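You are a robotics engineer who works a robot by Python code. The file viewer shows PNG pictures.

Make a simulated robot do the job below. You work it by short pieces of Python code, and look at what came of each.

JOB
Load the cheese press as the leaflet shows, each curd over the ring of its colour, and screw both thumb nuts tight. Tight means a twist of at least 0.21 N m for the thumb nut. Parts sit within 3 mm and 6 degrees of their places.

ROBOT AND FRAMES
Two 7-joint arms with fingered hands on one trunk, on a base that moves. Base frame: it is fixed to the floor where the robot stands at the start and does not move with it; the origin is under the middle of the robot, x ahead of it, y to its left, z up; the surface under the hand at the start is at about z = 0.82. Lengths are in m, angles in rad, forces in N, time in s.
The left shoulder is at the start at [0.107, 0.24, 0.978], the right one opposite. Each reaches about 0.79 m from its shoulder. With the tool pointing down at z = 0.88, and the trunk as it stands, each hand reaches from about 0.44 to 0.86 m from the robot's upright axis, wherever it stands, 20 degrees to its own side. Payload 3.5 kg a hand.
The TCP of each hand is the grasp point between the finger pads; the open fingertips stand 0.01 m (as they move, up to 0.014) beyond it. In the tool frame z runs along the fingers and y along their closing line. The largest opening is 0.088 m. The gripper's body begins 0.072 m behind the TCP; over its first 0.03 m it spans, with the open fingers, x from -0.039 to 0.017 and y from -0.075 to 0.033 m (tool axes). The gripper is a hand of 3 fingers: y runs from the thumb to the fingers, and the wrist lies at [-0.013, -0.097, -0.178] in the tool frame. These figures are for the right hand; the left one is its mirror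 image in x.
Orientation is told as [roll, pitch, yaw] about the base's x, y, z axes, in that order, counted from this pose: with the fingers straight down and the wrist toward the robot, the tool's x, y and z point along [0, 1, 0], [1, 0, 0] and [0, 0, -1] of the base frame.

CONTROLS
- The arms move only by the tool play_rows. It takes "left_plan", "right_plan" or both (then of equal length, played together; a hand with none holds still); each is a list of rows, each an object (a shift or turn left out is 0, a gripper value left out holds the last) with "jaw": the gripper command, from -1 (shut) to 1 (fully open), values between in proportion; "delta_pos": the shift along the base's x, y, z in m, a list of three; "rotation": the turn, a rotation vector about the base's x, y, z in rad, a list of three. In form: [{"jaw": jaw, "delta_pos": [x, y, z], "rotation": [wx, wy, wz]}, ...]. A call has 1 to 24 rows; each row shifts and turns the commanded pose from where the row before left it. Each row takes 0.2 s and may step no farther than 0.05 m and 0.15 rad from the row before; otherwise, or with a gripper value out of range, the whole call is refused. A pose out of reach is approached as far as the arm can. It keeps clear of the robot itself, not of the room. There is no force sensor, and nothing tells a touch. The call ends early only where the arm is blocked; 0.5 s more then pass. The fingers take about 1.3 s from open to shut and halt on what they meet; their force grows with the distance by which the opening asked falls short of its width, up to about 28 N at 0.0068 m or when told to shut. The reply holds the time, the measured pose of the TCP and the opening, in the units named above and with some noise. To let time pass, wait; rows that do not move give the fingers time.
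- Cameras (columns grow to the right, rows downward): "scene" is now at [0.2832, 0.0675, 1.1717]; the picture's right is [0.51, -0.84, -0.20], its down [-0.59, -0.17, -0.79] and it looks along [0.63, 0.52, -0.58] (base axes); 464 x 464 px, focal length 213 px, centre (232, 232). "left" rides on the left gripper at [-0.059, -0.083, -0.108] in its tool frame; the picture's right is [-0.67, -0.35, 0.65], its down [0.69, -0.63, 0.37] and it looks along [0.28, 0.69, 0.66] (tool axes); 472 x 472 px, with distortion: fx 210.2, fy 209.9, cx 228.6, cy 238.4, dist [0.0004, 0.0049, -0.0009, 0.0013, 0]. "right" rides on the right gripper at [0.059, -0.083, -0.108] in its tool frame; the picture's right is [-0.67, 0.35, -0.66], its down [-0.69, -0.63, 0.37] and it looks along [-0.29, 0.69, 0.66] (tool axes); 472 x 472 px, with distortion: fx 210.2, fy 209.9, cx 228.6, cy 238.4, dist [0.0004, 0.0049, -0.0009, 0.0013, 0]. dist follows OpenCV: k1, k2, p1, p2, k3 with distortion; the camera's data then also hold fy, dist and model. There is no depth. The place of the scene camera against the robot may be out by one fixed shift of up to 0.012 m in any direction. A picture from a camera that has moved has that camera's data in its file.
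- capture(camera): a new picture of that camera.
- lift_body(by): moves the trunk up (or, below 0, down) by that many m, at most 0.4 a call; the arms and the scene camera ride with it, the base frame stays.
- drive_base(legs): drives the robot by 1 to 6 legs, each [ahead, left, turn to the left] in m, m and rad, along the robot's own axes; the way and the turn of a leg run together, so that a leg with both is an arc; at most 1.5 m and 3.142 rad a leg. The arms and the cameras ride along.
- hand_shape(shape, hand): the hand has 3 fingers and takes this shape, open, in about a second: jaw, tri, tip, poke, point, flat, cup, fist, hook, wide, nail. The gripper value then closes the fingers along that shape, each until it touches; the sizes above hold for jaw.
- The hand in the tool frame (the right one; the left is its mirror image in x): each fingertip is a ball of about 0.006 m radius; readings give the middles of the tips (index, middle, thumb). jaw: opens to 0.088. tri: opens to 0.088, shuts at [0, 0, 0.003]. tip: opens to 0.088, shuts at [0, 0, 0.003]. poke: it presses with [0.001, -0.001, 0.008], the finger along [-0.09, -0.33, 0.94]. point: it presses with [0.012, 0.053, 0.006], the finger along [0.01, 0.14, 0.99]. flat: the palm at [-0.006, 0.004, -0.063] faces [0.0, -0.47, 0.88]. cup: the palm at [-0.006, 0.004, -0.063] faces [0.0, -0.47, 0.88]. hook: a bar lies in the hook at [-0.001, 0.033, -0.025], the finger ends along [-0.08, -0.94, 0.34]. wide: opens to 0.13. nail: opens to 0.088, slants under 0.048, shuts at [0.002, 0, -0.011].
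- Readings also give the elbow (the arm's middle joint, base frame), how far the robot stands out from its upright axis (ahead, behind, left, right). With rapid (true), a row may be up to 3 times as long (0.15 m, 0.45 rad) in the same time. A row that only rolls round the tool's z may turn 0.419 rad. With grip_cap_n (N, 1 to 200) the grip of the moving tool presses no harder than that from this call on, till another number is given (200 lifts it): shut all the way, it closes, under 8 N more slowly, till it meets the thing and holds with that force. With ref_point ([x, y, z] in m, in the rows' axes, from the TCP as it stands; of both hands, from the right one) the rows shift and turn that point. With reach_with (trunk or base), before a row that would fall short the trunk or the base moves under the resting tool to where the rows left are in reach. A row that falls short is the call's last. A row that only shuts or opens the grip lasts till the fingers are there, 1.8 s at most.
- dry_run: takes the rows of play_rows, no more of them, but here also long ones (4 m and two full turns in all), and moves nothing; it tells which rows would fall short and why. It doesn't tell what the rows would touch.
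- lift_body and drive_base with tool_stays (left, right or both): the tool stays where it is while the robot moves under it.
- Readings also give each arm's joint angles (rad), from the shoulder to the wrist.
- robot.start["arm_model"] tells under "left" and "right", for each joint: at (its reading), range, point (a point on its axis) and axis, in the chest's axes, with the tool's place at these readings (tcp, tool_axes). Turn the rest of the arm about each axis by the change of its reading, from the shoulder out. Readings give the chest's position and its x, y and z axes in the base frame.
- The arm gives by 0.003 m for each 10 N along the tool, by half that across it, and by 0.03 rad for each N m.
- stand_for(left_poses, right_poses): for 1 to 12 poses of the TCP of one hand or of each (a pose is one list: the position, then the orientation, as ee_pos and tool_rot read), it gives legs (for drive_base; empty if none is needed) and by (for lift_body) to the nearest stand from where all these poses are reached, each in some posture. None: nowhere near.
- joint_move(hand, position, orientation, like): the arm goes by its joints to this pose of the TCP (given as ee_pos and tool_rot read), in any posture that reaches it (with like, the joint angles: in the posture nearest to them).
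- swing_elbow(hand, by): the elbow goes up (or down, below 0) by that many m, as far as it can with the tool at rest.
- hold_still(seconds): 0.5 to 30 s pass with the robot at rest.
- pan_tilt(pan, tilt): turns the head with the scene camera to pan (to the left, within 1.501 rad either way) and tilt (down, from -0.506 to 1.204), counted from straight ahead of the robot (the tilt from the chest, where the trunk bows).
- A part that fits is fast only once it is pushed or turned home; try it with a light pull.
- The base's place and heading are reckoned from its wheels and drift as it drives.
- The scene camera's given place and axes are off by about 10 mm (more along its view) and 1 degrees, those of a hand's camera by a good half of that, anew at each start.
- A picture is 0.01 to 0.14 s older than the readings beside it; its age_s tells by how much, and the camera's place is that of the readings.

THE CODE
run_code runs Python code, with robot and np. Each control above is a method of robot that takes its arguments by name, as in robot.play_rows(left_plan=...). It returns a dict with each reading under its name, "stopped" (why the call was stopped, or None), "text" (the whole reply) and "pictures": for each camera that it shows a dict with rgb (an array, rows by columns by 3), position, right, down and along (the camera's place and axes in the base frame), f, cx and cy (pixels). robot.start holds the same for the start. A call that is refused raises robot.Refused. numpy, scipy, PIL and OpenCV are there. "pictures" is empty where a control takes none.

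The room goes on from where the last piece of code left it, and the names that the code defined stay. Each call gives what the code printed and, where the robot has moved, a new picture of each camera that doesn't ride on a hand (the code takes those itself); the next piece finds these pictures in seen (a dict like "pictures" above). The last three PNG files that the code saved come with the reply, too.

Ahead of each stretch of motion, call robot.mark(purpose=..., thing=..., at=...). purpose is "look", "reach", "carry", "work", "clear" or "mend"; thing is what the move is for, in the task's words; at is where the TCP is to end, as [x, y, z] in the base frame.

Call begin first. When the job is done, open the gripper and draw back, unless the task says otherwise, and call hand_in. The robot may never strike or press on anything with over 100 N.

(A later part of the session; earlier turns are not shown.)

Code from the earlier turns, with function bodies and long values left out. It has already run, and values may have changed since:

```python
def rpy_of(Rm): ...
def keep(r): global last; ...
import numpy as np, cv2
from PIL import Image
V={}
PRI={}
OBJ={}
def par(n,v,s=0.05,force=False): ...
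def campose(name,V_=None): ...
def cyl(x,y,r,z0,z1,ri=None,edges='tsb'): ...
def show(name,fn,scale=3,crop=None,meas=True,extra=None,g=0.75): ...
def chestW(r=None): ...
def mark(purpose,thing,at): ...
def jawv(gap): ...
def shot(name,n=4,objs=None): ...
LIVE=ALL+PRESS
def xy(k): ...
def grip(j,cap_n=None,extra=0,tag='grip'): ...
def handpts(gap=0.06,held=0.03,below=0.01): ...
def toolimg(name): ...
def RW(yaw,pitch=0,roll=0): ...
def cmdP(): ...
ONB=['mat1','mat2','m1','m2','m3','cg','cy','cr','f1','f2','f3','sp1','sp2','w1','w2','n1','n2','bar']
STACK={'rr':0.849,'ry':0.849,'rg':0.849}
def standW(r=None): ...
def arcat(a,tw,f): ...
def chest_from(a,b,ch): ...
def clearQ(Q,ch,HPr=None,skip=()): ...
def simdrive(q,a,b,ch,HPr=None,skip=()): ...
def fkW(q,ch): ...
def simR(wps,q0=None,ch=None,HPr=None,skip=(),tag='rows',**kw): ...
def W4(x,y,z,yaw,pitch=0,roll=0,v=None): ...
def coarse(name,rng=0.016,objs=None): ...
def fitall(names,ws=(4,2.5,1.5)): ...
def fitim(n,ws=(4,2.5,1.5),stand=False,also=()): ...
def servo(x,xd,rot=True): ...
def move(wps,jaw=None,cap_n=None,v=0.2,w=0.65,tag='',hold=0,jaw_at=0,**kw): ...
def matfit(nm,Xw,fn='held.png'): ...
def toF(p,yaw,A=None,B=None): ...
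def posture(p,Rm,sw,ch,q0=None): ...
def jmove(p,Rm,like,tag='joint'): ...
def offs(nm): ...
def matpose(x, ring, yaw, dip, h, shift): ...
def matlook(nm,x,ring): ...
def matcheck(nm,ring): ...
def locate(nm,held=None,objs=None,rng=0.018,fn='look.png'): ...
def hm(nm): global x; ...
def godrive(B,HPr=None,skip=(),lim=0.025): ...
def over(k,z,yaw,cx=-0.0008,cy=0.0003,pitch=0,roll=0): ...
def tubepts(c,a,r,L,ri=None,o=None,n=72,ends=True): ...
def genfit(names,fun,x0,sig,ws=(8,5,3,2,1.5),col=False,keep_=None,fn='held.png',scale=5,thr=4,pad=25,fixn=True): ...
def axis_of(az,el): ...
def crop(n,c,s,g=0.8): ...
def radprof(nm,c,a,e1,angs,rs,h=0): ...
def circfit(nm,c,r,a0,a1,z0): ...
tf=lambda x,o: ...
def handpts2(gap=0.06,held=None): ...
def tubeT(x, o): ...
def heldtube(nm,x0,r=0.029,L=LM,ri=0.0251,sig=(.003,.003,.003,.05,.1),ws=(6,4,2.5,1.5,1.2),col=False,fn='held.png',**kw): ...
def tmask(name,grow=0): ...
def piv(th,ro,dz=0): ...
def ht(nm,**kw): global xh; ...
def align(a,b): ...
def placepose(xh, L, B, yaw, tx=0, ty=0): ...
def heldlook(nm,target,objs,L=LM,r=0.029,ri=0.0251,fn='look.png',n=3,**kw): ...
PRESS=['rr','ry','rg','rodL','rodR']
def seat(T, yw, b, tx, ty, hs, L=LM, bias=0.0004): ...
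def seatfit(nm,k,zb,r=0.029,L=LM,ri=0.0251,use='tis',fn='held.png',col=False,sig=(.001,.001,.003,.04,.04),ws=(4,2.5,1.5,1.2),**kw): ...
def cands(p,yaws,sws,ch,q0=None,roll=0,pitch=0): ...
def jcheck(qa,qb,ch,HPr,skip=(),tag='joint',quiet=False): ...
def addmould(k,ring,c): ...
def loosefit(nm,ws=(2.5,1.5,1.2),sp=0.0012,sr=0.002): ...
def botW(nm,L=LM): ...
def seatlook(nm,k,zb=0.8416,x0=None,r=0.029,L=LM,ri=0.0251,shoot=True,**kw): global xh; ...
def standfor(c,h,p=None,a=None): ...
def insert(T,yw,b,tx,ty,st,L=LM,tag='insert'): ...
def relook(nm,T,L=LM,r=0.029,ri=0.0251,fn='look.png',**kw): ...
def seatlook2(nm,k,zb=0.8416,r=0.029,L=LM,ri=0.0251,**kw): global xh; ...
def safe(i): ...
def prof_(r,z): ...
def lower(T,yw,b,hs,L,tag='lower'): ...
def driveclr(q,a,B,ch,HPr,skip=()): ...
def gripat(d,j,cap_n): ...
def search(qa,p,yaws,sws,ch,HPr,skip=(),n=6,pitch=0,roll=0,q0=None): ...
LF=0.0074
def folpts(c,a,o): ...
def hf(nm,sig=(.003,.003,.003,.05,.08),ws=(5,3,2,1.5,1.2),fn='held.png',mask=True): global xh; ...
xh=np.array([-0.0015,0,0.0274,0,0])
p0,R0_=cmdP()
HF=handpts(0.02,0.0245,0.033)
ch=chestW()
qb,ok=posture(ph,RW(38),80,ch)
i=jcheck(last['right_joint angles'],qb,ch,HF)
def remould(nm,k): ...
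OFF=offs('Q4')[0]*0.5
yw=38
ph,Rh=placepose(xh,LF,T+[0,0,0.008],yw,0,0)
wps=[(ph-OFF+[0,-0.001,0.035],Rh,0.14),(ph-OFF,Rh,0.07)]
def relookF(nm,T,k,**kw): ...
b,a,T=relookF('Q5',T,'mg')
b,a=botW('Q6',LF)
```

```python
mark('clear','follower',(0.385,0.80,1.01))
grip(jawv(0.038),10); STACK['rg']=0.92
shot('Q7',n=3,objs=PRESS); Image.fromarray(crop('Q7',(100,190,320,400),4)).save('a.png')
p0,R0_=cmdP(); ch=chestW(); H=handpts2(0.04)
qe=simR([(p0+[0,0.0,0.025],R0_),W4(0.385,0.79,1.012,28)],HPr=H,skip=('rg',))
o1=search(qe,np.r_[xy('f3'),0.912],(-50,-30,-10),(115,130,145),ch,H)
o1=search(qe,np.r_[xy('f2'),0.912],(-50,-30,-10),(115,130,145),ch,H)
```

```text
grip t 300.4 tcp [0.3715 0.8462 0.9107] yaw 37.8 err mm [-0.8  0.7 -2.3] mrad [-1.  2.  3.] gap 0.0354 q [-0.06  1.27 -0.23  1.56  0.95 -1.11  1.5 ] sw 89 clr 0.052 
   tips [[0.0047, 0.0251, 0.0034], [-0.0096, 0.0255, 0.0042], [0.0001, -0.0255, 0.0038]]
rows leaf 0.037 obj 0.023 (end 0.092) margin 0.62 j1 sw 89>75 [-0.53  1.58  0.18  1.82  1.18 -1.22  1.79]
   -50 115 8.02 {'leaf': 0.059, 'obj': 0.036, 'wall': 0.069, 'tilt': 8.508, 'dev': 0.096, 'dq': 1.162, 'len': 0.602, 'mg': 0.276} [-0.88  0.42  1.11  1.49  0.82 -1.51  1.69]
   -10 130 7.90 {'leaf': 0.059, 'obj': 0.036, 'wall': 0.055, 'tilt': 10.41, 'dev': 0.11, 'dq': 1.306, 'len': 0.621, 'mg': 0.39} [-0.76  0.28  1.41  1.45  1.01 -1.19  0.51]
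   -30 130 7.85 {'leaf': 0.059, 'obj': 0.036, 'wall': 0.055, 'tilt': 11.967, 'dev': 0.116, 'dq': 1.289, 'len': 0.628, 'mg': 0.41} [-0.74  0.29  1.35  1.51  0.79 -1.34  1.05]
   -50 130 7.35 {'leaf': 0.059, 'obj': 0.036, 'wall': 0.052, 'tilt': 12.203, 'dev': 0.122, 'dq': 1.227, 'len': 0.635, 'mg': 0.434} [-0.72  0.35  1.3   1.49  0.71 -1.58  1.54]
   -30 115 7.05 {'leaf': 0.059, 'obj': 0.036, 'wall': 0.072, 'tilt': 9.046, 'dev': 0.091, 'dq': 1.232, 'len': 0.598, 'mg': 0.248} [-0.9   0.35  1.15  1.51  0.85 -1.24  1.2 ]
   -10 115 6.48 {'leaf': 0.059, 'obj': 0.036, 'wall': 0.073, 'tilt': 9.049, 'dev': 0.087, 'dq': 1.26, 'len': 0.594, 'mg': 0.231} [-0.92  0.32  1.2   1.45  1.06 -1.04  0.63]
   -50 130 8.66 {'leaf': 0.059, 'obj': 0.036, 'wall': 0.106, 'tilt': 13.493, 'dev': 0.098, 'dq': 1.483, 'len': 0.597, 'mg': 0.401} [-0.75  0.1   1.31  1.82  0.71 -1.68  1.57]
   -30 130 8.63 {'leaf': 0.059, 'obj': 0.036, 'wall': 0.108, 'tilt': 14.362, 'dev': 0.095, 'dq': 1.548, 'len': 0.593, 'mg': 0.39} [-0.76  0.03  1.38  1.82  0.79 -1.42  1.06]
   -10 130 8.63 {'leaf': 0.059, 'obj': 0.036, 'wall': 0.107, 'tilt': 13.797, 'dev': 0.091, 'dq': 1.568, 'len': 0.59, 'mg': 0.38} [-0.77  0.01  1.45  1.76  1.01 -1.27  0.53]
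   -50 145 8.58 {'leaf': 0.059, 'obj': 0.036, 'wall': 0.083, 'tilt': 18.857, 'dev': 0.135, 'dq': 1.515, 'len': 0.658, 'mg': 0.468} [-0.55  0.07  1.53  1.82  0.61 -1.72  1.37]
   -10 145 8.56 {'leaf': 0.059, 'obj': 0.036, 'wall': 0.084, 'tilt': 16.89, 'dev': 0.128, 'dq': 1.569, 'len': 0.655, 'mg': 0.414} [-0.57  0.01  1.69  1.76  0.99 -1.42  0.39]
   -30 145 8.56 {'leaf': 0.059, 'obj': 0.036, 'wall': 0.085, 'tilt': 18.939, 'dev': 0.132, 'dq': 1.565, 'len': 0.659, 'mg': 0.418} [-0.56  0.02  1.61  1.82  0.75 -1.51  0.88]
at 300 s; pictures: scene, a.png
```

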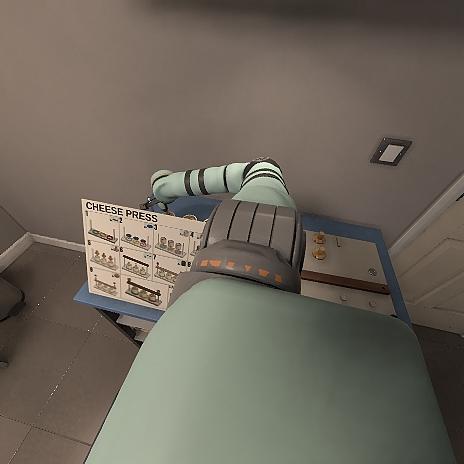

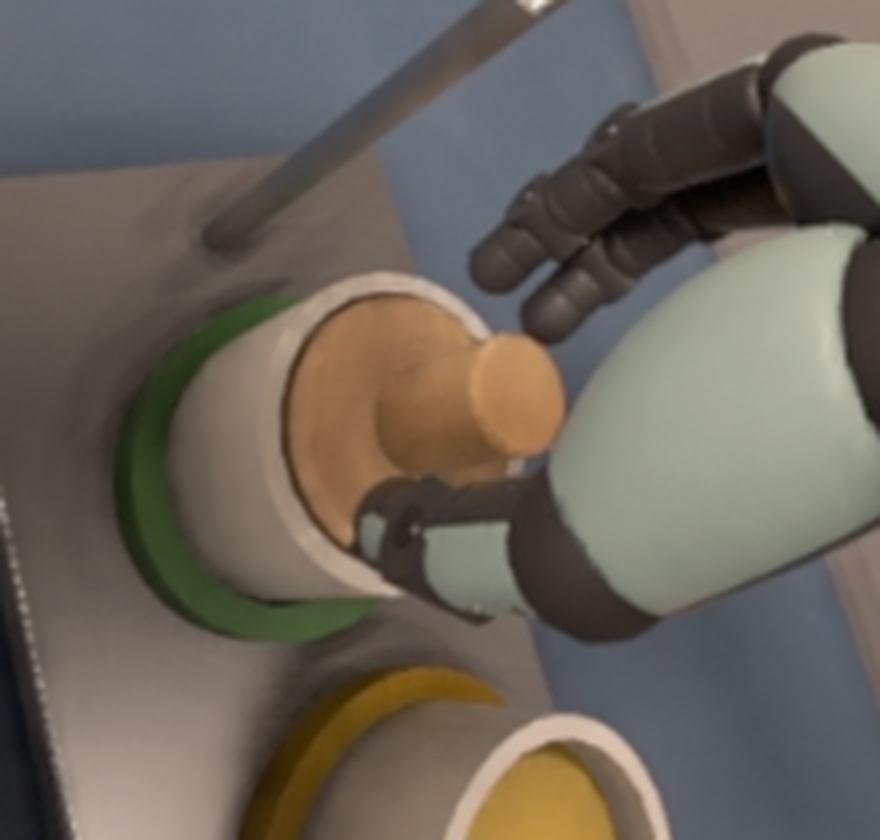

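```python
move([(p0+[0,0.0,0.025],R0_,0.12),W4(0.385,0.79,1.012,28)],v=0.2,tag='up')
def gofollower(k,y,sw,tag):
    global xh,OFF
    ch=chestW(); ph=np.r_[xy(k),0.912]; qb,ok=posture(ph,RW(y),sw,ch); i=jcheck(last['right_joint angles'],qb,ch,H); safe(i)
    mark('reach','follower',(*xy(k),0.861)); jmove(ph,RW(y),qb)
    nm=tag+'1'; shot(nm,n=4); fitim(nm,(6,4,2.5,1.5),True); fitim(nm,(2,1.5),also=(k+'_x',k+'_y')); OFF=offs(nm)[0]*[1,1,0]*0.7; print(standW(),offs(nm)[0],xy(k)); show(nm,'look.png',2)
    assert np.abs(OFF).max()<0.003
    p2,R2=over(k,0.8605,y,cx=-0.0015,cy=-0.0005)
    move([(p2+[0,0,0.022],R2,0.1),(p2,R2,0.07)],tag='down')
    shot(tag+'2',n=3); xh=np.array([-0.0015,0,0.0274,0,0]); hf(tag+'2',sig=(.003,.003,.003,.01,.01))
gofollower('f2',-25,130,'R')
```

```text
up t 302.0 tcp [0.3839 0.7893 1.0106] yaw 28.1 err mm [-1.1 -0.7 -1.4] mrad [-2.  3. -2.] gap 0.0356 q [-0.56  1.58  0.18  1.82  1.16 -1.18  1.79] sw 74 clr 0.059 
joint leaf 0.059 obj 0.036 wall 0.106 tilt 14 len 0.59 dev 0.096 dq 1.56 zmin 0.912 zmax 1.010 margin 0.39 [-0.76  0.02  1.39  1.8   0.82 -1.36  0.92]
joint t 305.3 tcp [0.3747 0.2496 0.9107] yaw -24.8 err mm [ 0.5 -0.4 -1.3] mrad [ 3.  3. -4.] gap 0.0356 q [-0.78  0.04  1.36  1.78  0.84 -1.34  0.94] sw 127 clr 0.218 
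{'R1': (234, 0.25)}
{'R1': (234, 0.23)}
[-0.2517  0.4917 87.7214] [0.001  0.0005 0.0001] [0.3741 0.2503]
down t 306.8 tcp [0.3752 0.2521 0.8587] yaw -25.1 err mm [ 0.7  1.  -1.8] mrad [2. 3. 2.] gap 0.0356 q [-0.72  0.03  1.32  1.65  0.71 -1.18  0.88] sw 128 clr 0.215 
fit [-0.003  -0.0001  0.0269 -0.0015  0.0031] sd [0.0002 0.0003 0.0005 0.007  0.0081] n 70 res 0.21
  tool mm [-3.  -0.1 26.9] tilt [-0.1  0.2]
at 307 s; pictures: scene, look.png, held.png
```

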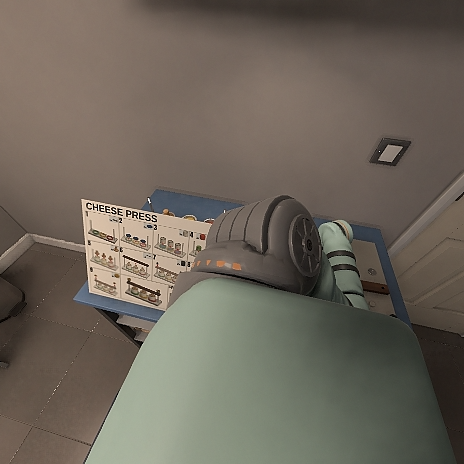

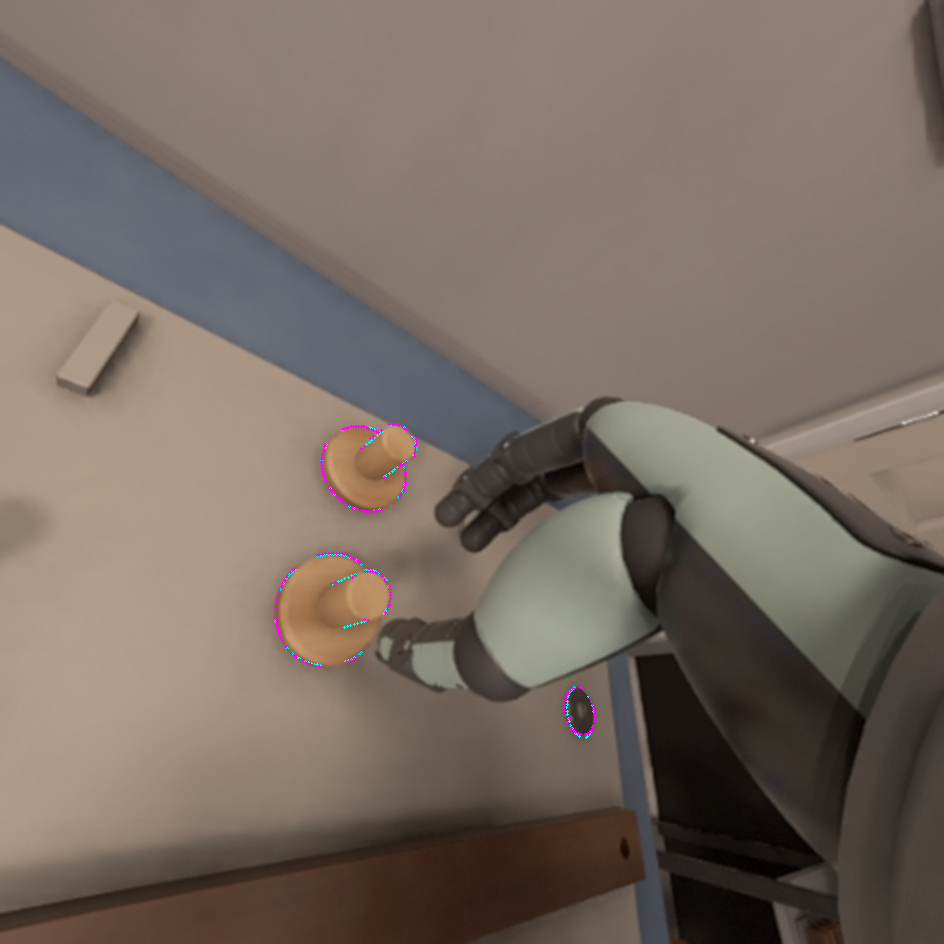

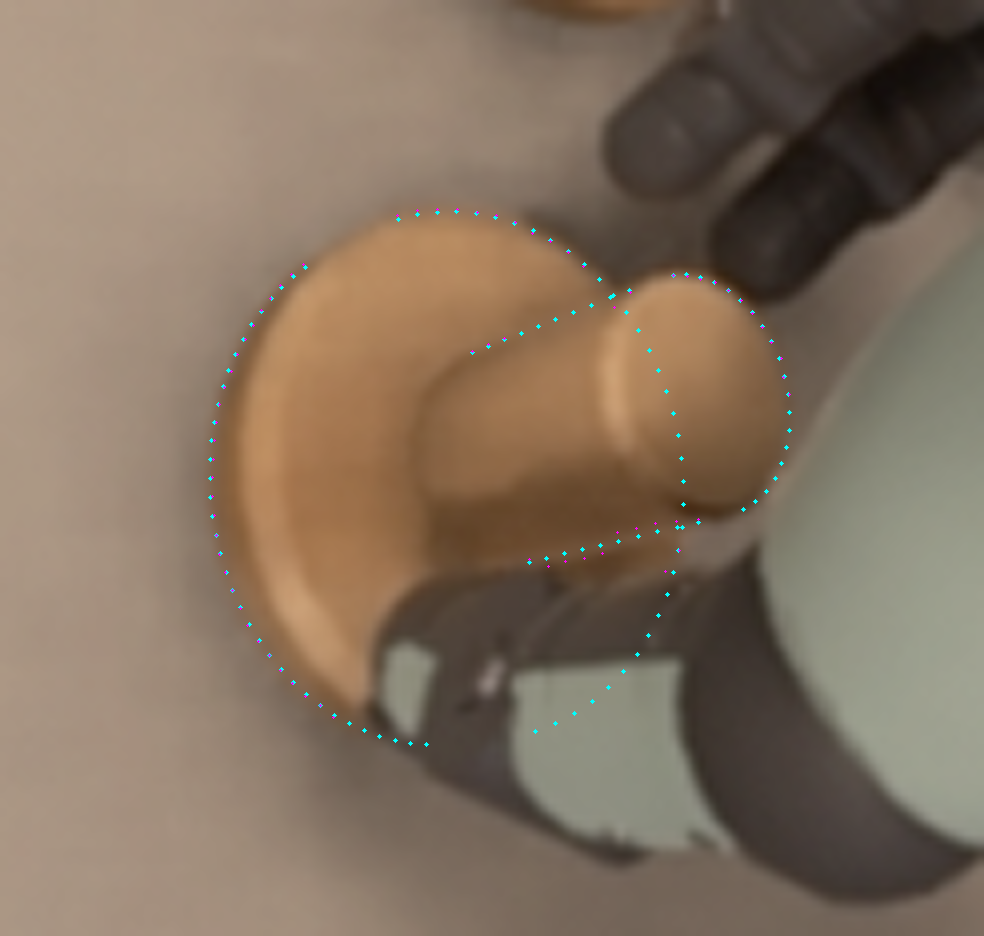

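```python
def carryF(k,m,via,ph,yw_,sw,tag):
    global OFF,T,yw,b,a
    ONB.remove(k); LIVE.remove(k); mark('carry','follower',(*xy(m),0.912))
    p0,R0_=cmdP(); wps=[(p0+[0,0,0.045],R0_,0.1),W4(*via)]; simR(wps,HPr=HF)
    move(wps,v=0.2,tag='lift'); shot(tag+'3',n=3); hf(tag+'3',fn=None); assert abs(xh[2]-0.027)<0.003 and np.abs(xh[3:]).max()<0.15
    ch=chestW(); qb,ok=posture(ph,RW(yw_),sw,ch); i=jcheck(last['right_joint angles'],qb,ch,HF); safe(i); jmove(ph,RW(yw_),qb)
    nm=tag+'4'; shot(nm,n=3,objs=PRESS); hf(nm,fn=None); fitim(nm,(6,4,2.5,1.5),True); remould(nm,m); OFF=offs(nm)[0]*0.5
    T=np.r_[xy(m),V['pm_z1']]; yw=yw_; ph,Rh=placepose(xh,LF,T+[0,0,0.008],yw,0,0); print(ph,np.degrees(rpy_of(Rh)))
    wps=[(ph-OFF+[0,0,0.035],Rh,0.14),(ph-OFF,Rh,0.07)]
    simR(wps+[(ph-[0,0,0.016],Rh)],HPr=handpts2(0.04,HF[0][-9:]),skip=('r'+m[1],))
    move(wps,tag='hover'); b,a,T=relookF(tag+'5',T,m)
def addknob(k,m):
    par(k+'_x',xy(m)[0],0.001,True); par(k+'_y',xy(m)[1],0.001,True); par('pk_z0',0.8885,0.001); par('pk_z1',0.9195,0.002)
    OBJ[k]=[cyl(k+'_x',k+'_y','fol_r','pk_z0','pk_z1',None,'t')]; OBJ[m][0]['edges']='ts'
    for L_ in (PRESS,LIVE):
        if k not in L_: L_.append(k)
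addknob('fg','mg')
gripat([-0.0009,-0.0005,0],-1,5)
carryF('f2','my',(0.375,0.29,0.975,-18),(0.376,0.75,1.02),25,80,'R')
```

```text
grip t 308.2 tcp [0.374  0.2502 0.8603] yaw -25.1 err mm [ 0.3 -0.3 -0.2] mrad [2. 3. 2.] gap 0.0125 q [-0.72  0.03  1.32  1.66  0.71 -1.18  0.88] sw 128 clr 0.215 
   tips [[0.0049, 0.0122, 0.0043], [-0.0086, 0.0129, 0.0026], [-0.0001, -0.0158, 0.0035]]
rows leaf 0.176 obj 0.031 (end 0.091) margin 0.31 j1 sw 127>127 [-0.85  0.08  1.37  2.    1.   -1.56  1.03]
lift t 309.8 tcp [0.3751 0.29   0.974 ] yaw -18.2 err mm [ 0.1 -0.  -1. ] mrad [-2. -1.  3.] gap 0.0123 q [-0.84  0.08  1.38  1.98  1.   -1.55  1.02] sw 127 clr 0.178 
fit [-0.001   0.0003  0.0271  0.0473  0.0703] sd [0.0002 0.0003 0.0007 0.0183 0.021 ] n 67 res 0.13
  tool mm [-1.   0.3 27.1] tilt [2.7 4. ]
joint leaf 0.057 obj 0.039 wall 0.131 tilt 10 len 0.50 dev 0.076 dq 1.40 zmin 0.972 zmax 1.029 margin 0.41 [-0.74  1.48  0.41  1.93  1.17 -1.32  1.83]
joint t 312.8 tcp [0.3754 0.7517 1.0196] yaw 25.0 err mm [-0.6  1.7 -0.4] mrad [-3. -1. -1.] gap 0.0123 q [-0.72  1.44  0.42  1.93  1.15 -1.35  1.81] sw 82 clr 0.057 
fit [0.0001 0.0005 0.0262 0.0187 0.0709] sd [0.0002 0.0003 0.0007 0.0146 0.0183] n 69 res 0.2
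  tool mm [ 0.1  0.5 26.2] tilt [1.1 4.1]
{'R4': (757, 0.24)}
{'R4': (758, 0.23)}
my - ring [ 1.4 -0.2]
[0.3726 0.7571 0.9267] [-4.0651 -1.0716 25.038 ]
rows leaf 0.029 obj 0.032 (end 0.032) margin 0.53 j1 sw 78>82 [-0.34  1.32 -0.12  1.77  0.87 -1.3   1.9 ]
hover t 314.2 tcp [0.3708 0.7591 0.9264] yaw 25.0 err mm [-1.3  2.2 -0.2] mrad [ 2. -2.  0.] gap 0.0123 q [-0.4   1.37 -0.04  1.82  0.93 -1.32  1.9 ] sw 80 clr 0.037 
fit [0.0001 0.0004 0.0258 0.0152 0.0687] sd [0.0002 0.0003 0.0006 0.014  0.0186] n 64 res 0.16
  tool mm [ 0.1  0.4 25.8] tilt [0.9 3.9]
{'R5': (923, 0.26)}
{'R5': (892, 0.2)}
{'R5': (900, 0.2)}
my - ring [ 1.2 -0.2]
bottom - target mm [-0.2  1.4  8.2] axis deg [-0.1  0.2] offs [ 0.3  1.8 -0. ]
at 314 s; pictures: scene, held.png, look.png
```

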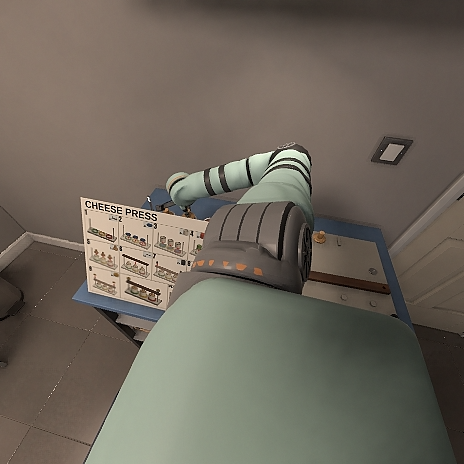

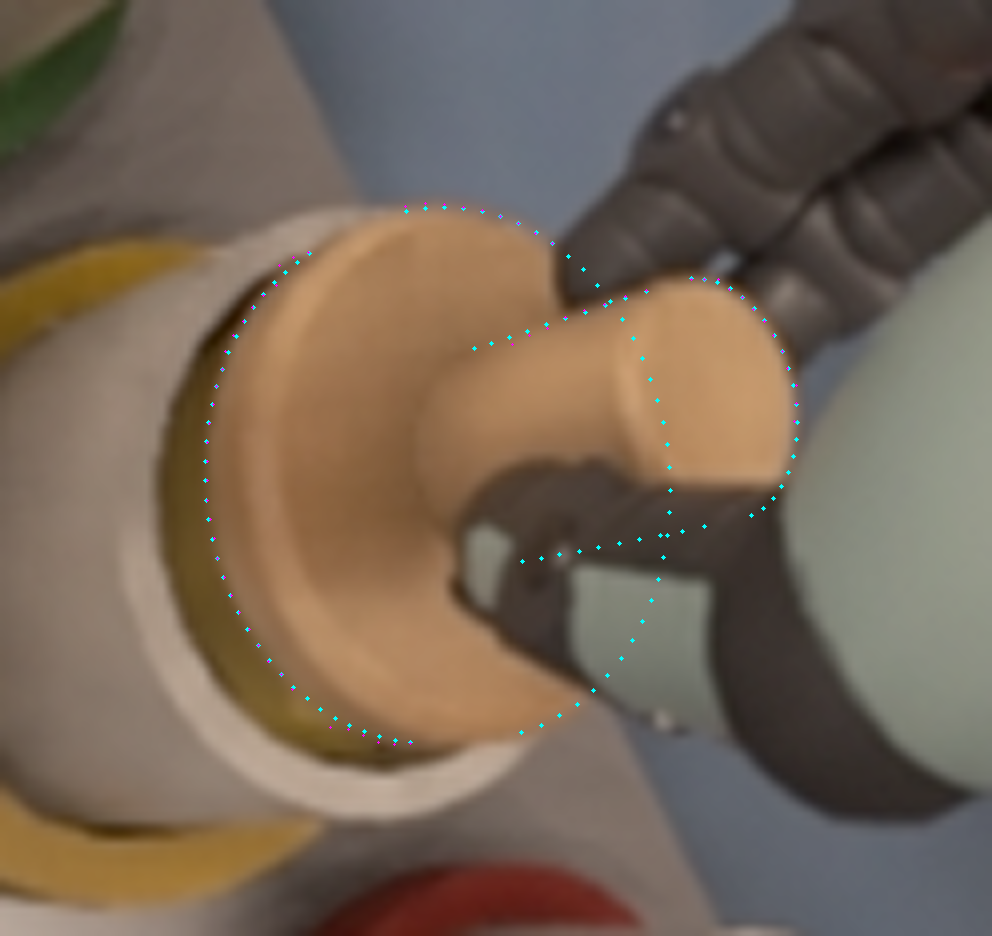

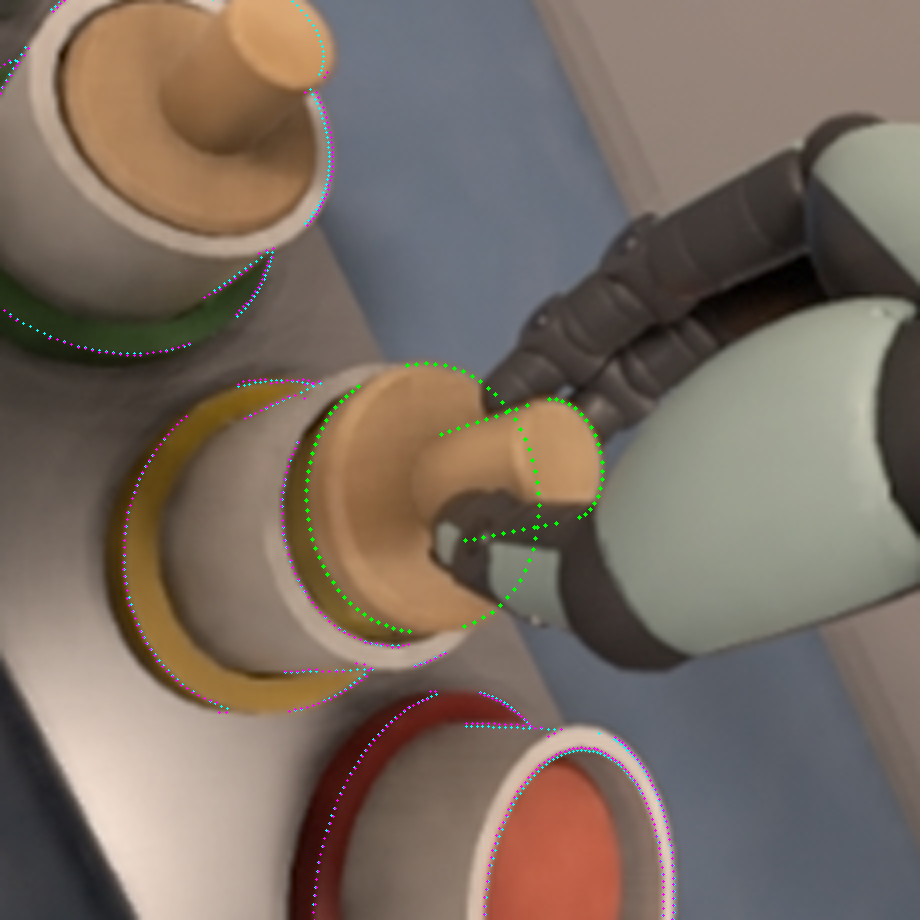

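```python
lower(T,yw,b-[0,0.0002,0],[6,4,1.5,-1,-4,-6.5],LF)
shot('R6',n=3,objs=PRESS); Image.fromarray(crop('R6',(100,190,320,400),4)).save('a.png')
```

```text
lower t 315.7 tcp [0.3708 0.7535 0.9117] yaw 25.1 err mm [-1.4 -2.2 -0.2] mrad [ 1. -1. -0.] gap 0.0123 q [-0.39  1.34 -0.07  1.8   0.88 -1.3   1.9 ] sw 81 clr 0.035
at 316 s; pictures: scene, a.png
```

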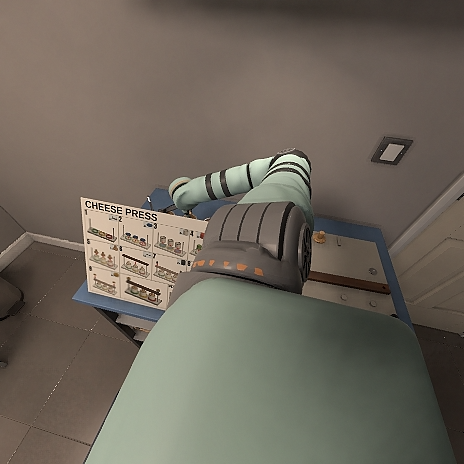

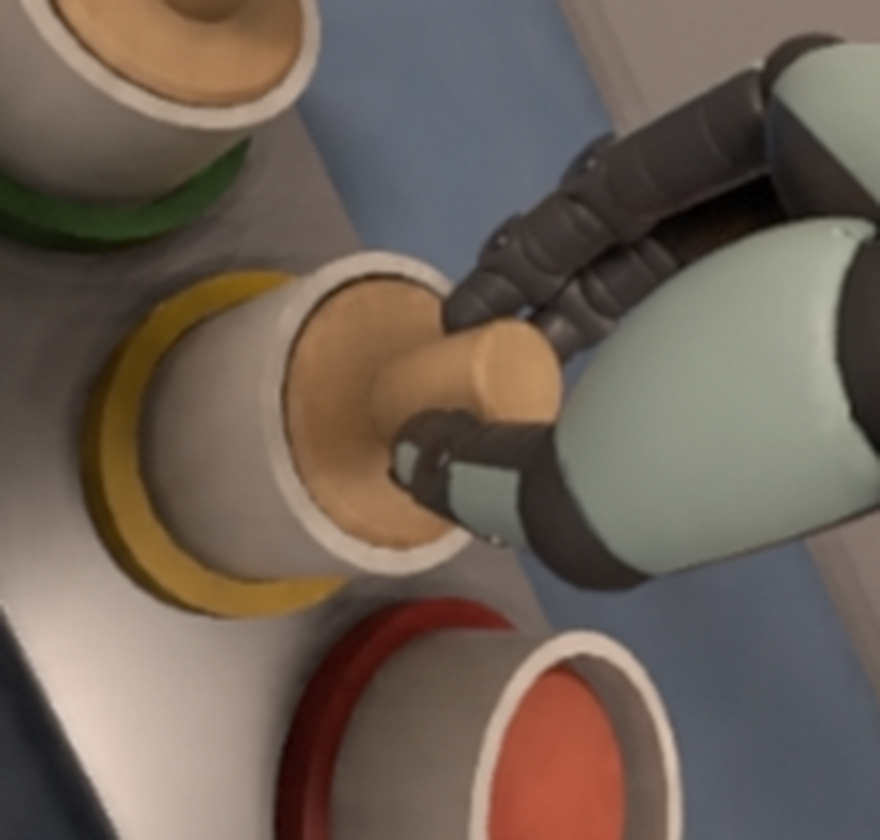

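```python
mark('clear','follower',(0.37,0.73,1.012))
grip(jawv(0.038),10); STACK['ry']=0.922; STACK['rg']=0.922; addknob('fy','my')
shot('R7',n=3,objs=PRESS); Image.fromarray(crop('R7',(100,190,320,400),4)).save('a.png')
p0,R0_=cmdP(); ch=chestW()
qe=simR([(p0+[0,0.0,0.025],R0_),W4(0.368,0.72,1.012,18)],HPr=H,skip=('ry',))
o1=search(qe,np.r_[xy('f3'),0.912],(-50,-35,-20),(115,122,130),ch,H)
```

```text
grip t 317.1 tcp [0.371  0.7536 0.9114] yaw 25.1 err mm [-1.3 -2.1 -0.5] mrad [ 1. -0. -0.] gap 0.0372 q [-0.39  1.34 -0.07  1.8   0.88 -1.3   1.9 ] sw 81 clr 0.035 
   tips [[0.0047, 0.0254, 0.0032], [-0.0089, 0.0249, 0.0026], [-0.0003, -0.026, 0.0038]]
rows leaf 0.030 obj 0.039 (end 0.096) margin 0.30 j1 sw 80>78 [-0.86  1.44  0.5   2.01  1.16 -1.42  2.  ]
   -50 122 8.91 {'leaf': 0.048, 'obj': 0.036, 'wall': 0.067, 'tilt': 10.35, 'dev': 0.122, 'dq': 1.038, 'len': 0.573, 'mg': 0.349} [-0.8   0.4   1.2   1.48  0.78 -1.56  1.63]
   -35 122 8.89 {'leaf': 0.048, 'obj': 0.036, 'wall': 0.068, 'tilt': 9.598, 'dev': 0.117, 'dq': 1.092, 'len': 0.567, 'mg': 0.328} [-0.82  0.34  1.23  1.5   0.8  -1.36  1.27]
   -20 122 8.88 {'leaf': 0.048, 'obj': 0.036, 'wall': 0.069, 'tilt': 8.184, 'dev': 0.112, 'dq': 1.125, 'len': 0.561, 'mg': 0.312} [-0.84  0.31  1.27  1.48  0.91 -1.19  0.87]
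   -20 130 8.81 {'leaf': 0.048, 'obj': 0.036, 'wall': 0.061, 'tilt': 10.198, 'dev': 0.13, 'dq': 1.202, 'len': 0.585, 'mg': 0.399} [-0.75  0.29  1.38  1.48  0.89 -1.26  0.79]
   -35 130 8.80 {'leaf': 0.048, 'obj': 0.036, 'wall': 0.06, 'tilt': 11.976, 'dev': 0.135, 'dq': 1.119, 'len': 0.591, 'mg': 0.415} [-0.74  0.32  1.34  1.5   0.76 -1.41  1.18]
   -50 130 8.49 {'leaf': 0.048, 'obj': 0.036, 'wall': 0.058, 'tilt': 12.961, 'dev': 0.14, 'dq': 1.068, 'len': 0.597, 'mg': 0.434} [-0.72  0.37  1.3   1.48  0.71 -1.59  1.54]
at 317 s; pictures: scene, a.png
```

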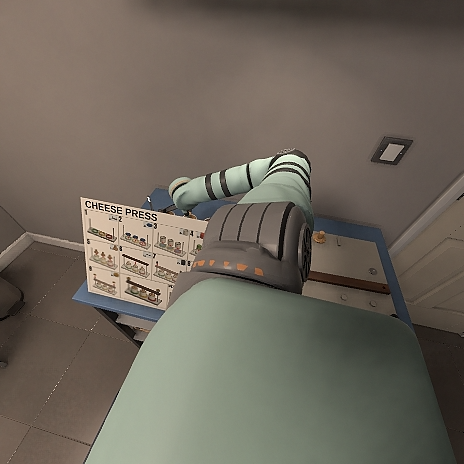

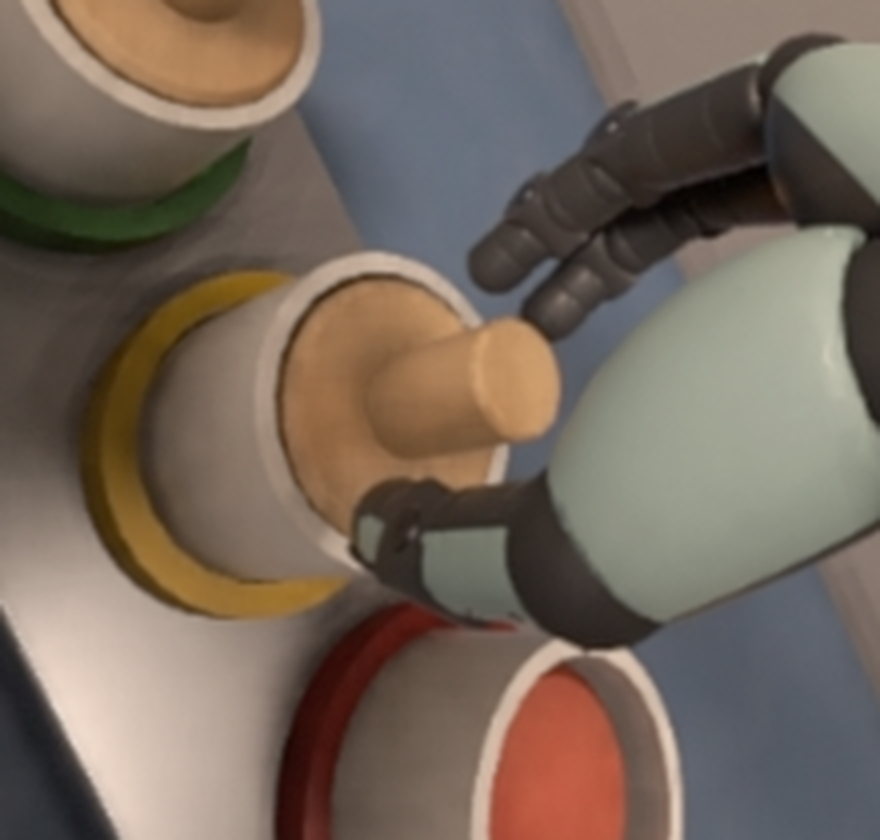

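```python
move([(p0+[0,0.0,0.025],R0_,0.12),W4(0.368,0.72,1.012,18)],v=0.2,tag='up')
shot('S0',n=3,objs=PRESS)
gofollower('f3',-30,122,'S')
```

```text
up t 318.6 tcp [0.3673 0.7206 1.0127] yaw 18.1 err mm [-0.7  0.6  0.7] mrad [-0. -3. -1.] gap 0.0369 q [-0.86  1.42  0.51  2.02  1.16 -1.44  1.98] sw 80 clr 0.050 
joint leaf 0.050 obj 0.036 wall 0.068 tilt 9 len 0.56 dev 0.114 dq 1.09 zmin 0.912 zmax 1.027 margin 0.32 [-0.83  0.33  1.24  1.5   0.83 -1.3   1.14]
joint t 321.3 tcp [0.452  0.2458 0.9118] yaw -29.9 err mm [ 0.2 -0.1 -0.2] mrad [-3.  8. -2.] gap 0.0369 q [-0.83  0.33  1.24  1.5   0.83 -1.28  1.13] sw 120 clr 0.208 
{'S1': (134, 0.21)}
{'S1': (134, 0.23)}
[-0.2495  0.4947 87.5664] [-0.0012 -0.001   0.0005] [0.4516 0.2456]
down t 322.6 tcp [0.4526 0.2468 0.8616] yaw -30.2 err mm [-1.  -0.6  1.1] mrad [-3.  8.  3.] gap 0.0369 q [-0.77  0.32  1.2   1.36  0.72 -1.12  1.08] sw 121 clr 0.196 
fit [-0.0006  0.0001  0.0293 -0.0031 -0.0021] sd [0.0002 0.0003 0.0005 0.0071 0.0072] n 86 res 0.2
  tool mm [-0.6  0.1 29.3] tilt [-0.2 -0.1]
at 323 s; pictures: scene, look.png, held.png
```

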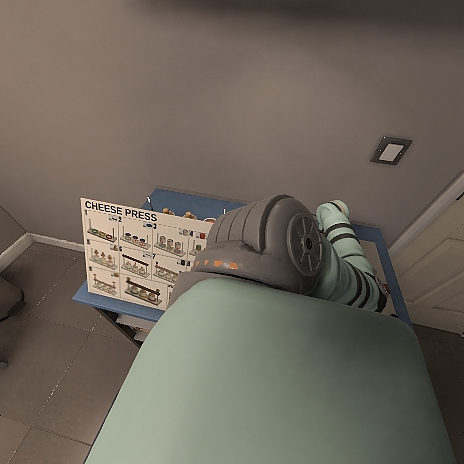

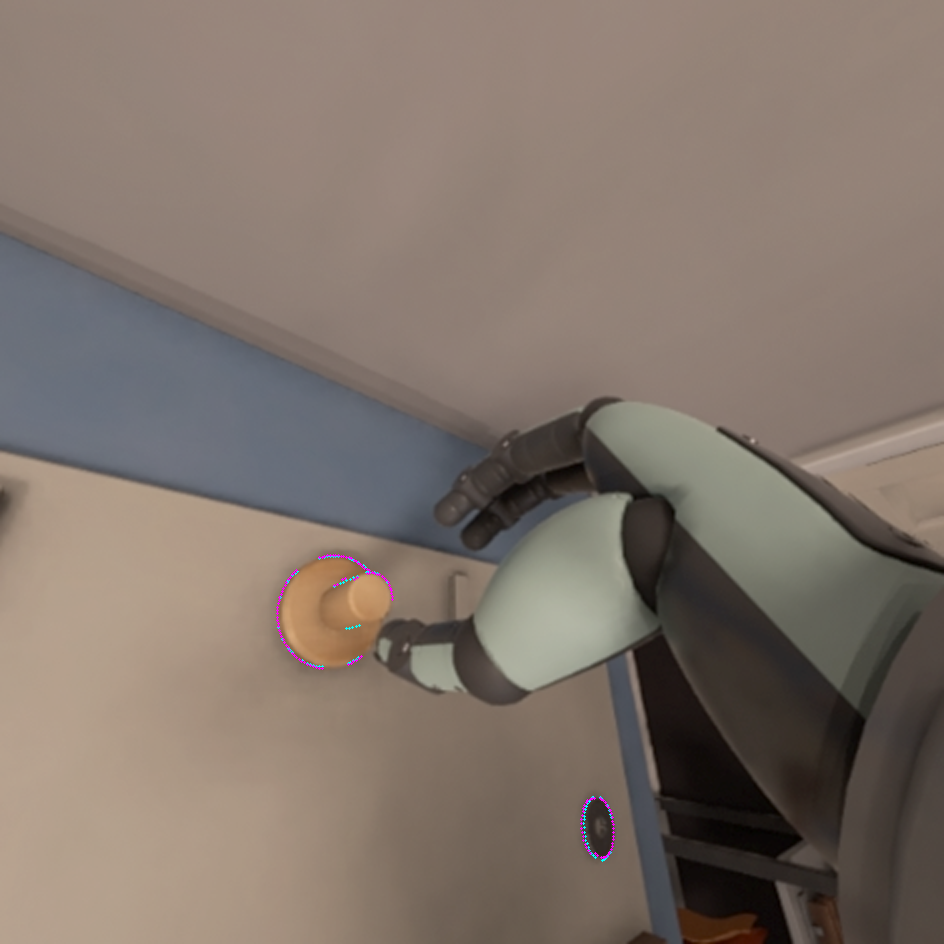

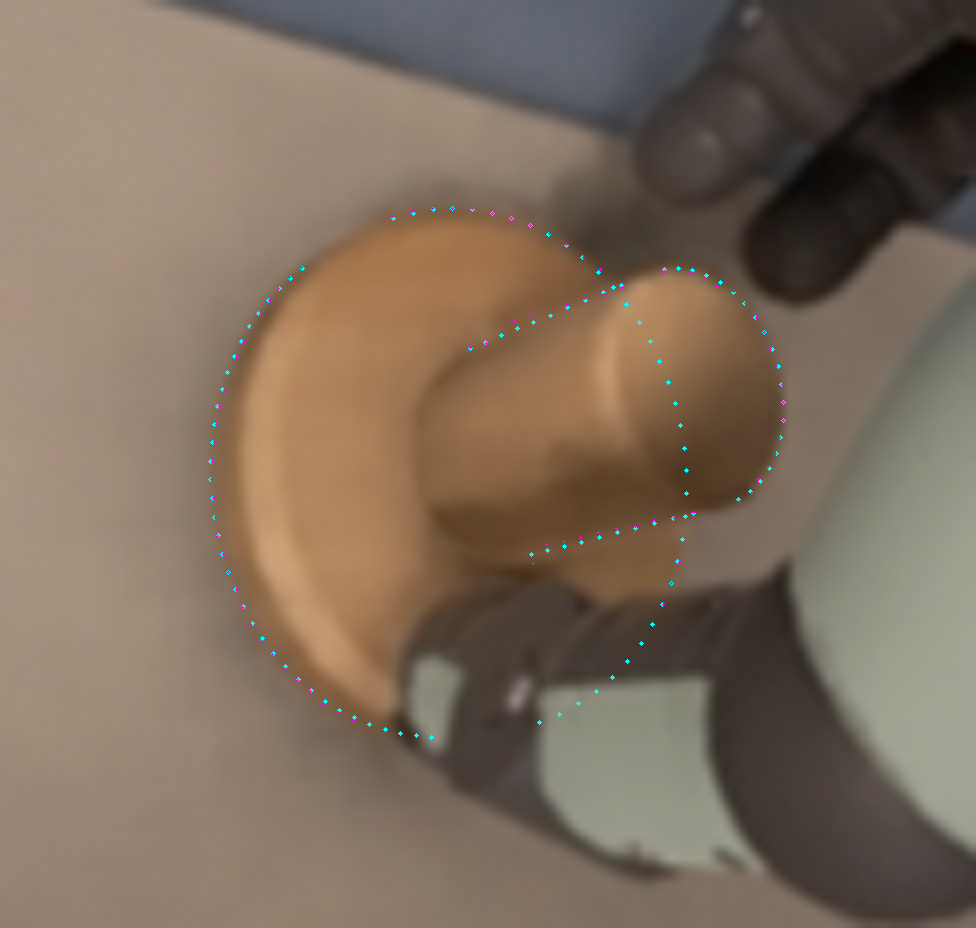

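```python
gripat([0.001,0,0.0015],-1,5)
carryF('f3','mr',(0.42,0.29,0.975,-22),(0.375,0.68,1.025),15,82,'S')
```

```text
grip t 324.3 tcp [0.4529 0.2477 0.8588] yaw -30.2 err mm [-1.2 -0.5 -0.2] mrad [-3.  8.  3.] gap 0.0131 q [-0.76  0.32  1.19  1.35  0.72 -1.12  1.08] sw 121 clr 0.195 
   tips [[0.0057, 0.0104, 0.004], [-0.0095, 0.0141, 0.0026], [0.0, -0.0157, 0.0026]]
rows leaf 0.198 obj 0.111 (end 0.116) margin 0.25 j1 sw 121>121 [-0.9   0.25  1.29  1.85  0.99 -1.52  1.17]
lift t 326.6 tcp [0.419  0.2906 0.9765] yaw -21.9 err mm [-1.   0.6  1.5] mrad [ 1. -2. -2.] gap 0.013 q [-0.89  0.25  1.31  1.84  1.   -1.53  1.15] sw 122 clr 0.204 
fit [-0.0022  0.0003  0.026  -0.0172  0.0474] sd [0.0002 0.0003 0.0008 0.0161 0.0188] n 64 res 0.12
  tool mm [-2.2  0.3 26. ] tilt [-1.   2.7]
joint leaf 0.063 obj 0.035 wall 0.113 tilt 7 len 0.44 dev 0.084 dq 1.08 zmin 0.974 zmax 1.047 margin 0.14 [-1.02  1.33  0.67  2.08  1.17 -1.46  1.97]
Traceback (most recent call last):
  File "code224", line 2, in <module>
    carryF('f3','mr',(0.42,0.29,0.975,-22),(0.375,0.68,1.025),15,82,'S')
    ~~~~~~^^^^^^^^^^^^^^^^^^^^^^^^^^^^^^^^^^^^^^^^^^^^^^^^^^^^^^^^^^^^^^
  File "code220", line 6, in carryF
    ch=chestW(); qb,ok=posture(ph,RW(yw_),sw,ch); i=jcheck(last['right_joint angles'],qb,ch,HF); safe(i); jmove(ph,RW(yw_),qb)
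                                                                                                 ~~~~^^^
  File "code192", line 5, in safe
    def safe(i): assert i['leaf']>0.025 and i['obj']>0.025 and i['wall']>0.04 and i['mg']>0.15 and i['dev']<0.18,i
                        ^^^^^^^^^^^^^^^^^^^^^^^^^^^^^^^^^^^^^^^^^^^^^^^^^^^^^^^^^^^^^^^^^^^^^^^^^^^^^^^^^^^^^^^^
AssertionError: {'leaf': np.float64(0.06328207847898784), 'obj': np.float64(0.03451120604860151), 'wall': np.float64(0.11279043519293631), 'tilt': np.float64(7.081638311317206), 'dev': np.float64(0.08436099626735147), 'dq': np.float64(1.0816398985063869), 'len': np.float64(0.4440714811475022), 'mg': np.float64(0.13672605925409131)}
at 327 s; pictures: scene
```

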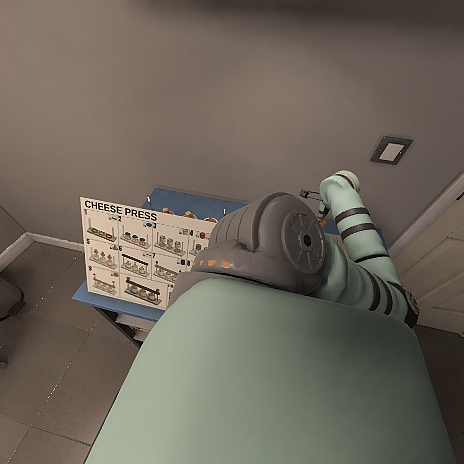

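```python
def carryF2(m,ph,yw_,sw,tag):
    global OFF,T,yw,b,a
    ch=chestW(); qb,ok=posture(ph,RW(yw_),sw,ch); i=jcheck(last['right_joint angles'],qb,ch,HF); safe(i)
    simR([W4(*xy(m),0.912,yw_)],q0=qb,HPr=handpts2(0.04,HF[0][-9:]),skip=('r'+m[1],)); jmove(ph,RW(yw_),qb)
    nm=tag+'4'; shot(nm,n=3,objs=PRESS); hf(nm,fn=None); fitim(nm,(6,4,2.5,1.5),True); remould(nm,m); OFF=offs(nm)[0]*0.5
    T=np.r_[xy(m),V['pm_z1']]; yw=yw_; ph,Rh=placepose(xh,LF,T+[0,0,0.008],yw,0,0); print(ph,np.degrees(rpy_of(Rh)))
    wps=[(ph-OFF+[0,0,0.035],Rh,0.14),(ph-OFF,Rh,0.07)]
    simR(wps+[(ph-[0,0,0.016],Rh)],HPr=handpts2(0.04,HF[0][-9:]),skip=('r'+m[1],))
    move(wps,tag='hover'); b,a,T=relookF(tag+'5',T,m)
for n in ['S0']: fitim(n,(5,3,2),True); fitim(n,(3,2,1.5),also=('pk_z1','fg_x','fg_y','fy_x','fy_y'))
print(V['pk_z1'],xy('fg')-xy('rg'),xy('fy')-xy('ry'))
carryF2('mr',(0.377,0.682,1.025),17,88,'S')
```

```text
{'S0': (649, 0.34)}
{'S0': (644, 0.31)}
0.9213529394223956 [0.0004 0.0001] [ 0.0013 -0.0005]
joint leaf 0.064 obj 0.031 wall 0.118 tilt 6 len 0.43 dev 0.073 dq 1.01 zmin 0.974 zmax 1.037 margin 0.23 [-0.93  1.26  0.66  2.07  1.17 -1.5   1.87]
rows leaf 0.037 obj 0.014 (end 0.014) margin 0.25 j1 sw 86>86 [-0.73  1.14  0.26  1.93  0.82 -1.3   1.89]
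joint t 329.1 tcp [0.377  0.6827 1.0253] yaw 16.8 err mm [-0.   0.7  0.3] mrad [-1.  2.  3.] gap 0.0118 q [-0.91  1.22  0.67  2.08  1.17 -1.52  1.85] sw 89 clr 0.067 
fit [-0.0037  0.0009  0.0263 -0.0116  0.0008] sd [0.0002 0.0003 0.0007 0.0152 0.0166] n 66 res 0.12
  tool mm [-3.7  0.9 26.3] tilt [-0.7  0. ]
{'S4': (665, 0.32)}
{'S4': (668, 0.26)}
mr - ring [-0.5  0.4]
[0.3727 0.6749 0.9269] [-0.0452  0.6657 16.9997]
rows leaf 0.037 obj 0.018 (end 0.018) margin 0.28 j1 sw 88>88 [-0.7   1.11  0.26  1.93  0.83 -1.33  1.87]
hover t 330.8 tcp [0.3739 0.6761 0.9257] yaw 16.8 err mm [ 1.4  0.8 -0.7] mrad [-3.  4.  4.] gap 0.0124 q [-0.72  1.06  0.35  1.96  0.87 -1.38  1.81] sw 92 clr 0.040 
fit [-0.0022  0.0002  0.0255 -0.0109  0.0411] sd [0.0002 0.0003 0.0008 0.0162 0.0194] n 63 res 0.17
  tool mm [-2.2  0.2 25.5] tilt [-0.6  2.4]
{'S5': (665, 0.3)}
{'S5': (654, 0.33)}
{'S5': (661, 0.32)}
mr - ring [-0.9  0.5]
bottom - target mm [-0.4  1.4 10.1] axis deg [ 0.7 -1.8] offs [ 0.4 -0.1  1.8]
at 331 s; pictures: scene, held.png, look.png
```

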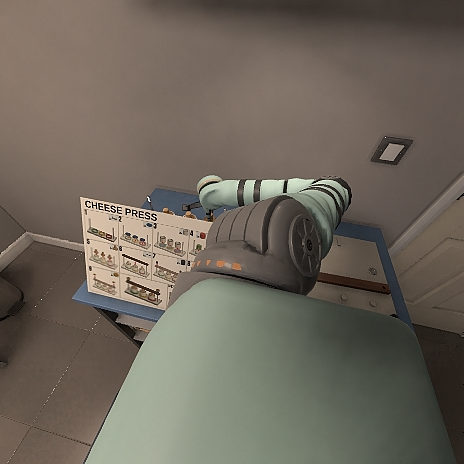

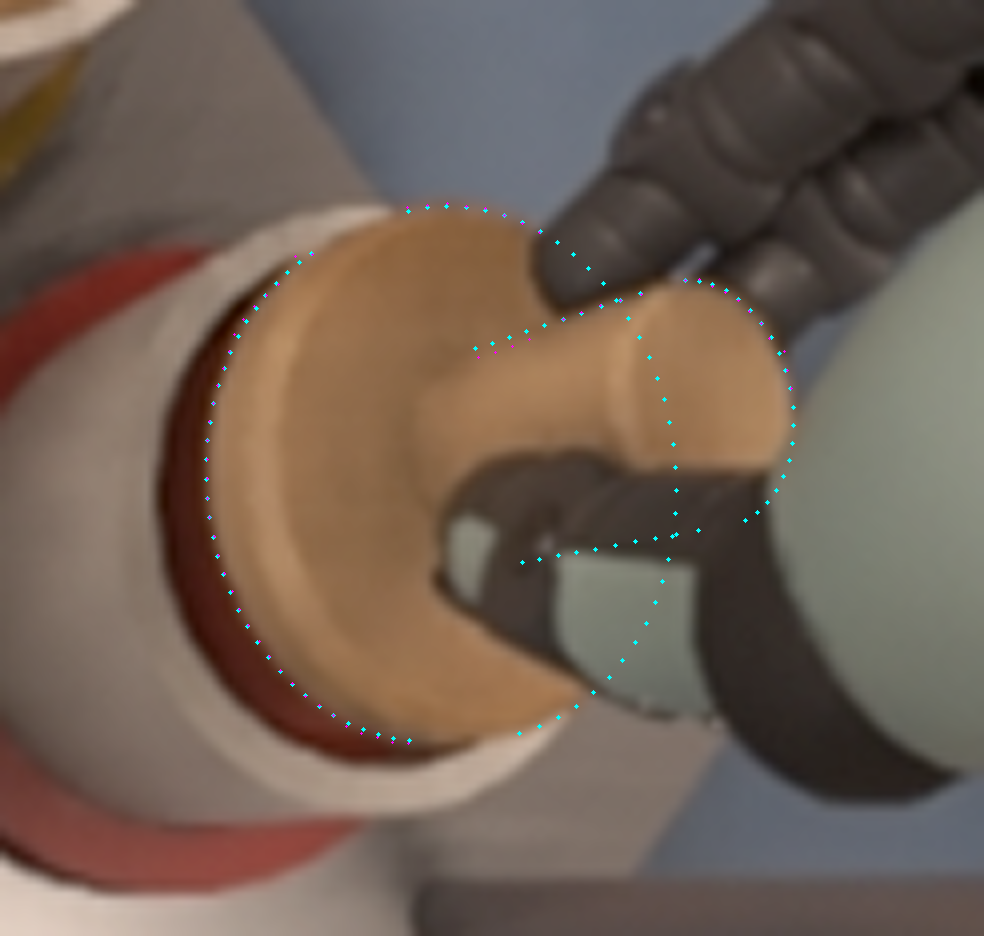

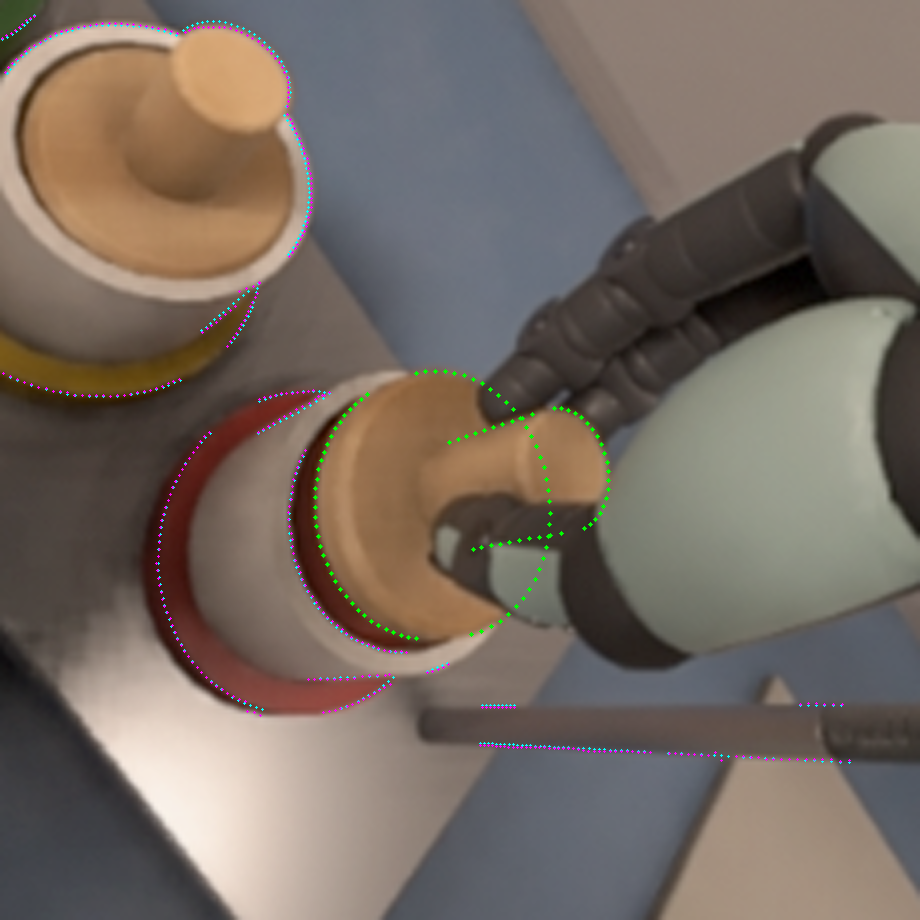

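```python
lower(T,yw,b-[0,0.0004,0],[7,4,1.5,-1,-4,-6],LF)
shot('S6',n=3,objs=PRESS); Image.fromarray(crop('S6',(100,190,320,400),4)).save('a.png')
```

```text
lower t 332.4 tcp [0.3717 0.6743 0.9129] yaw 16.8 err mm [-1.2  0.1  2.6] mrad [-5.  6.  4.] gap 0.0125 q [-0.69  1.04  0.31  1.93  0.83 -1.35  1.8 ] sw 93 clr 0.033
at 332 s; pictures: scene, a.png
```

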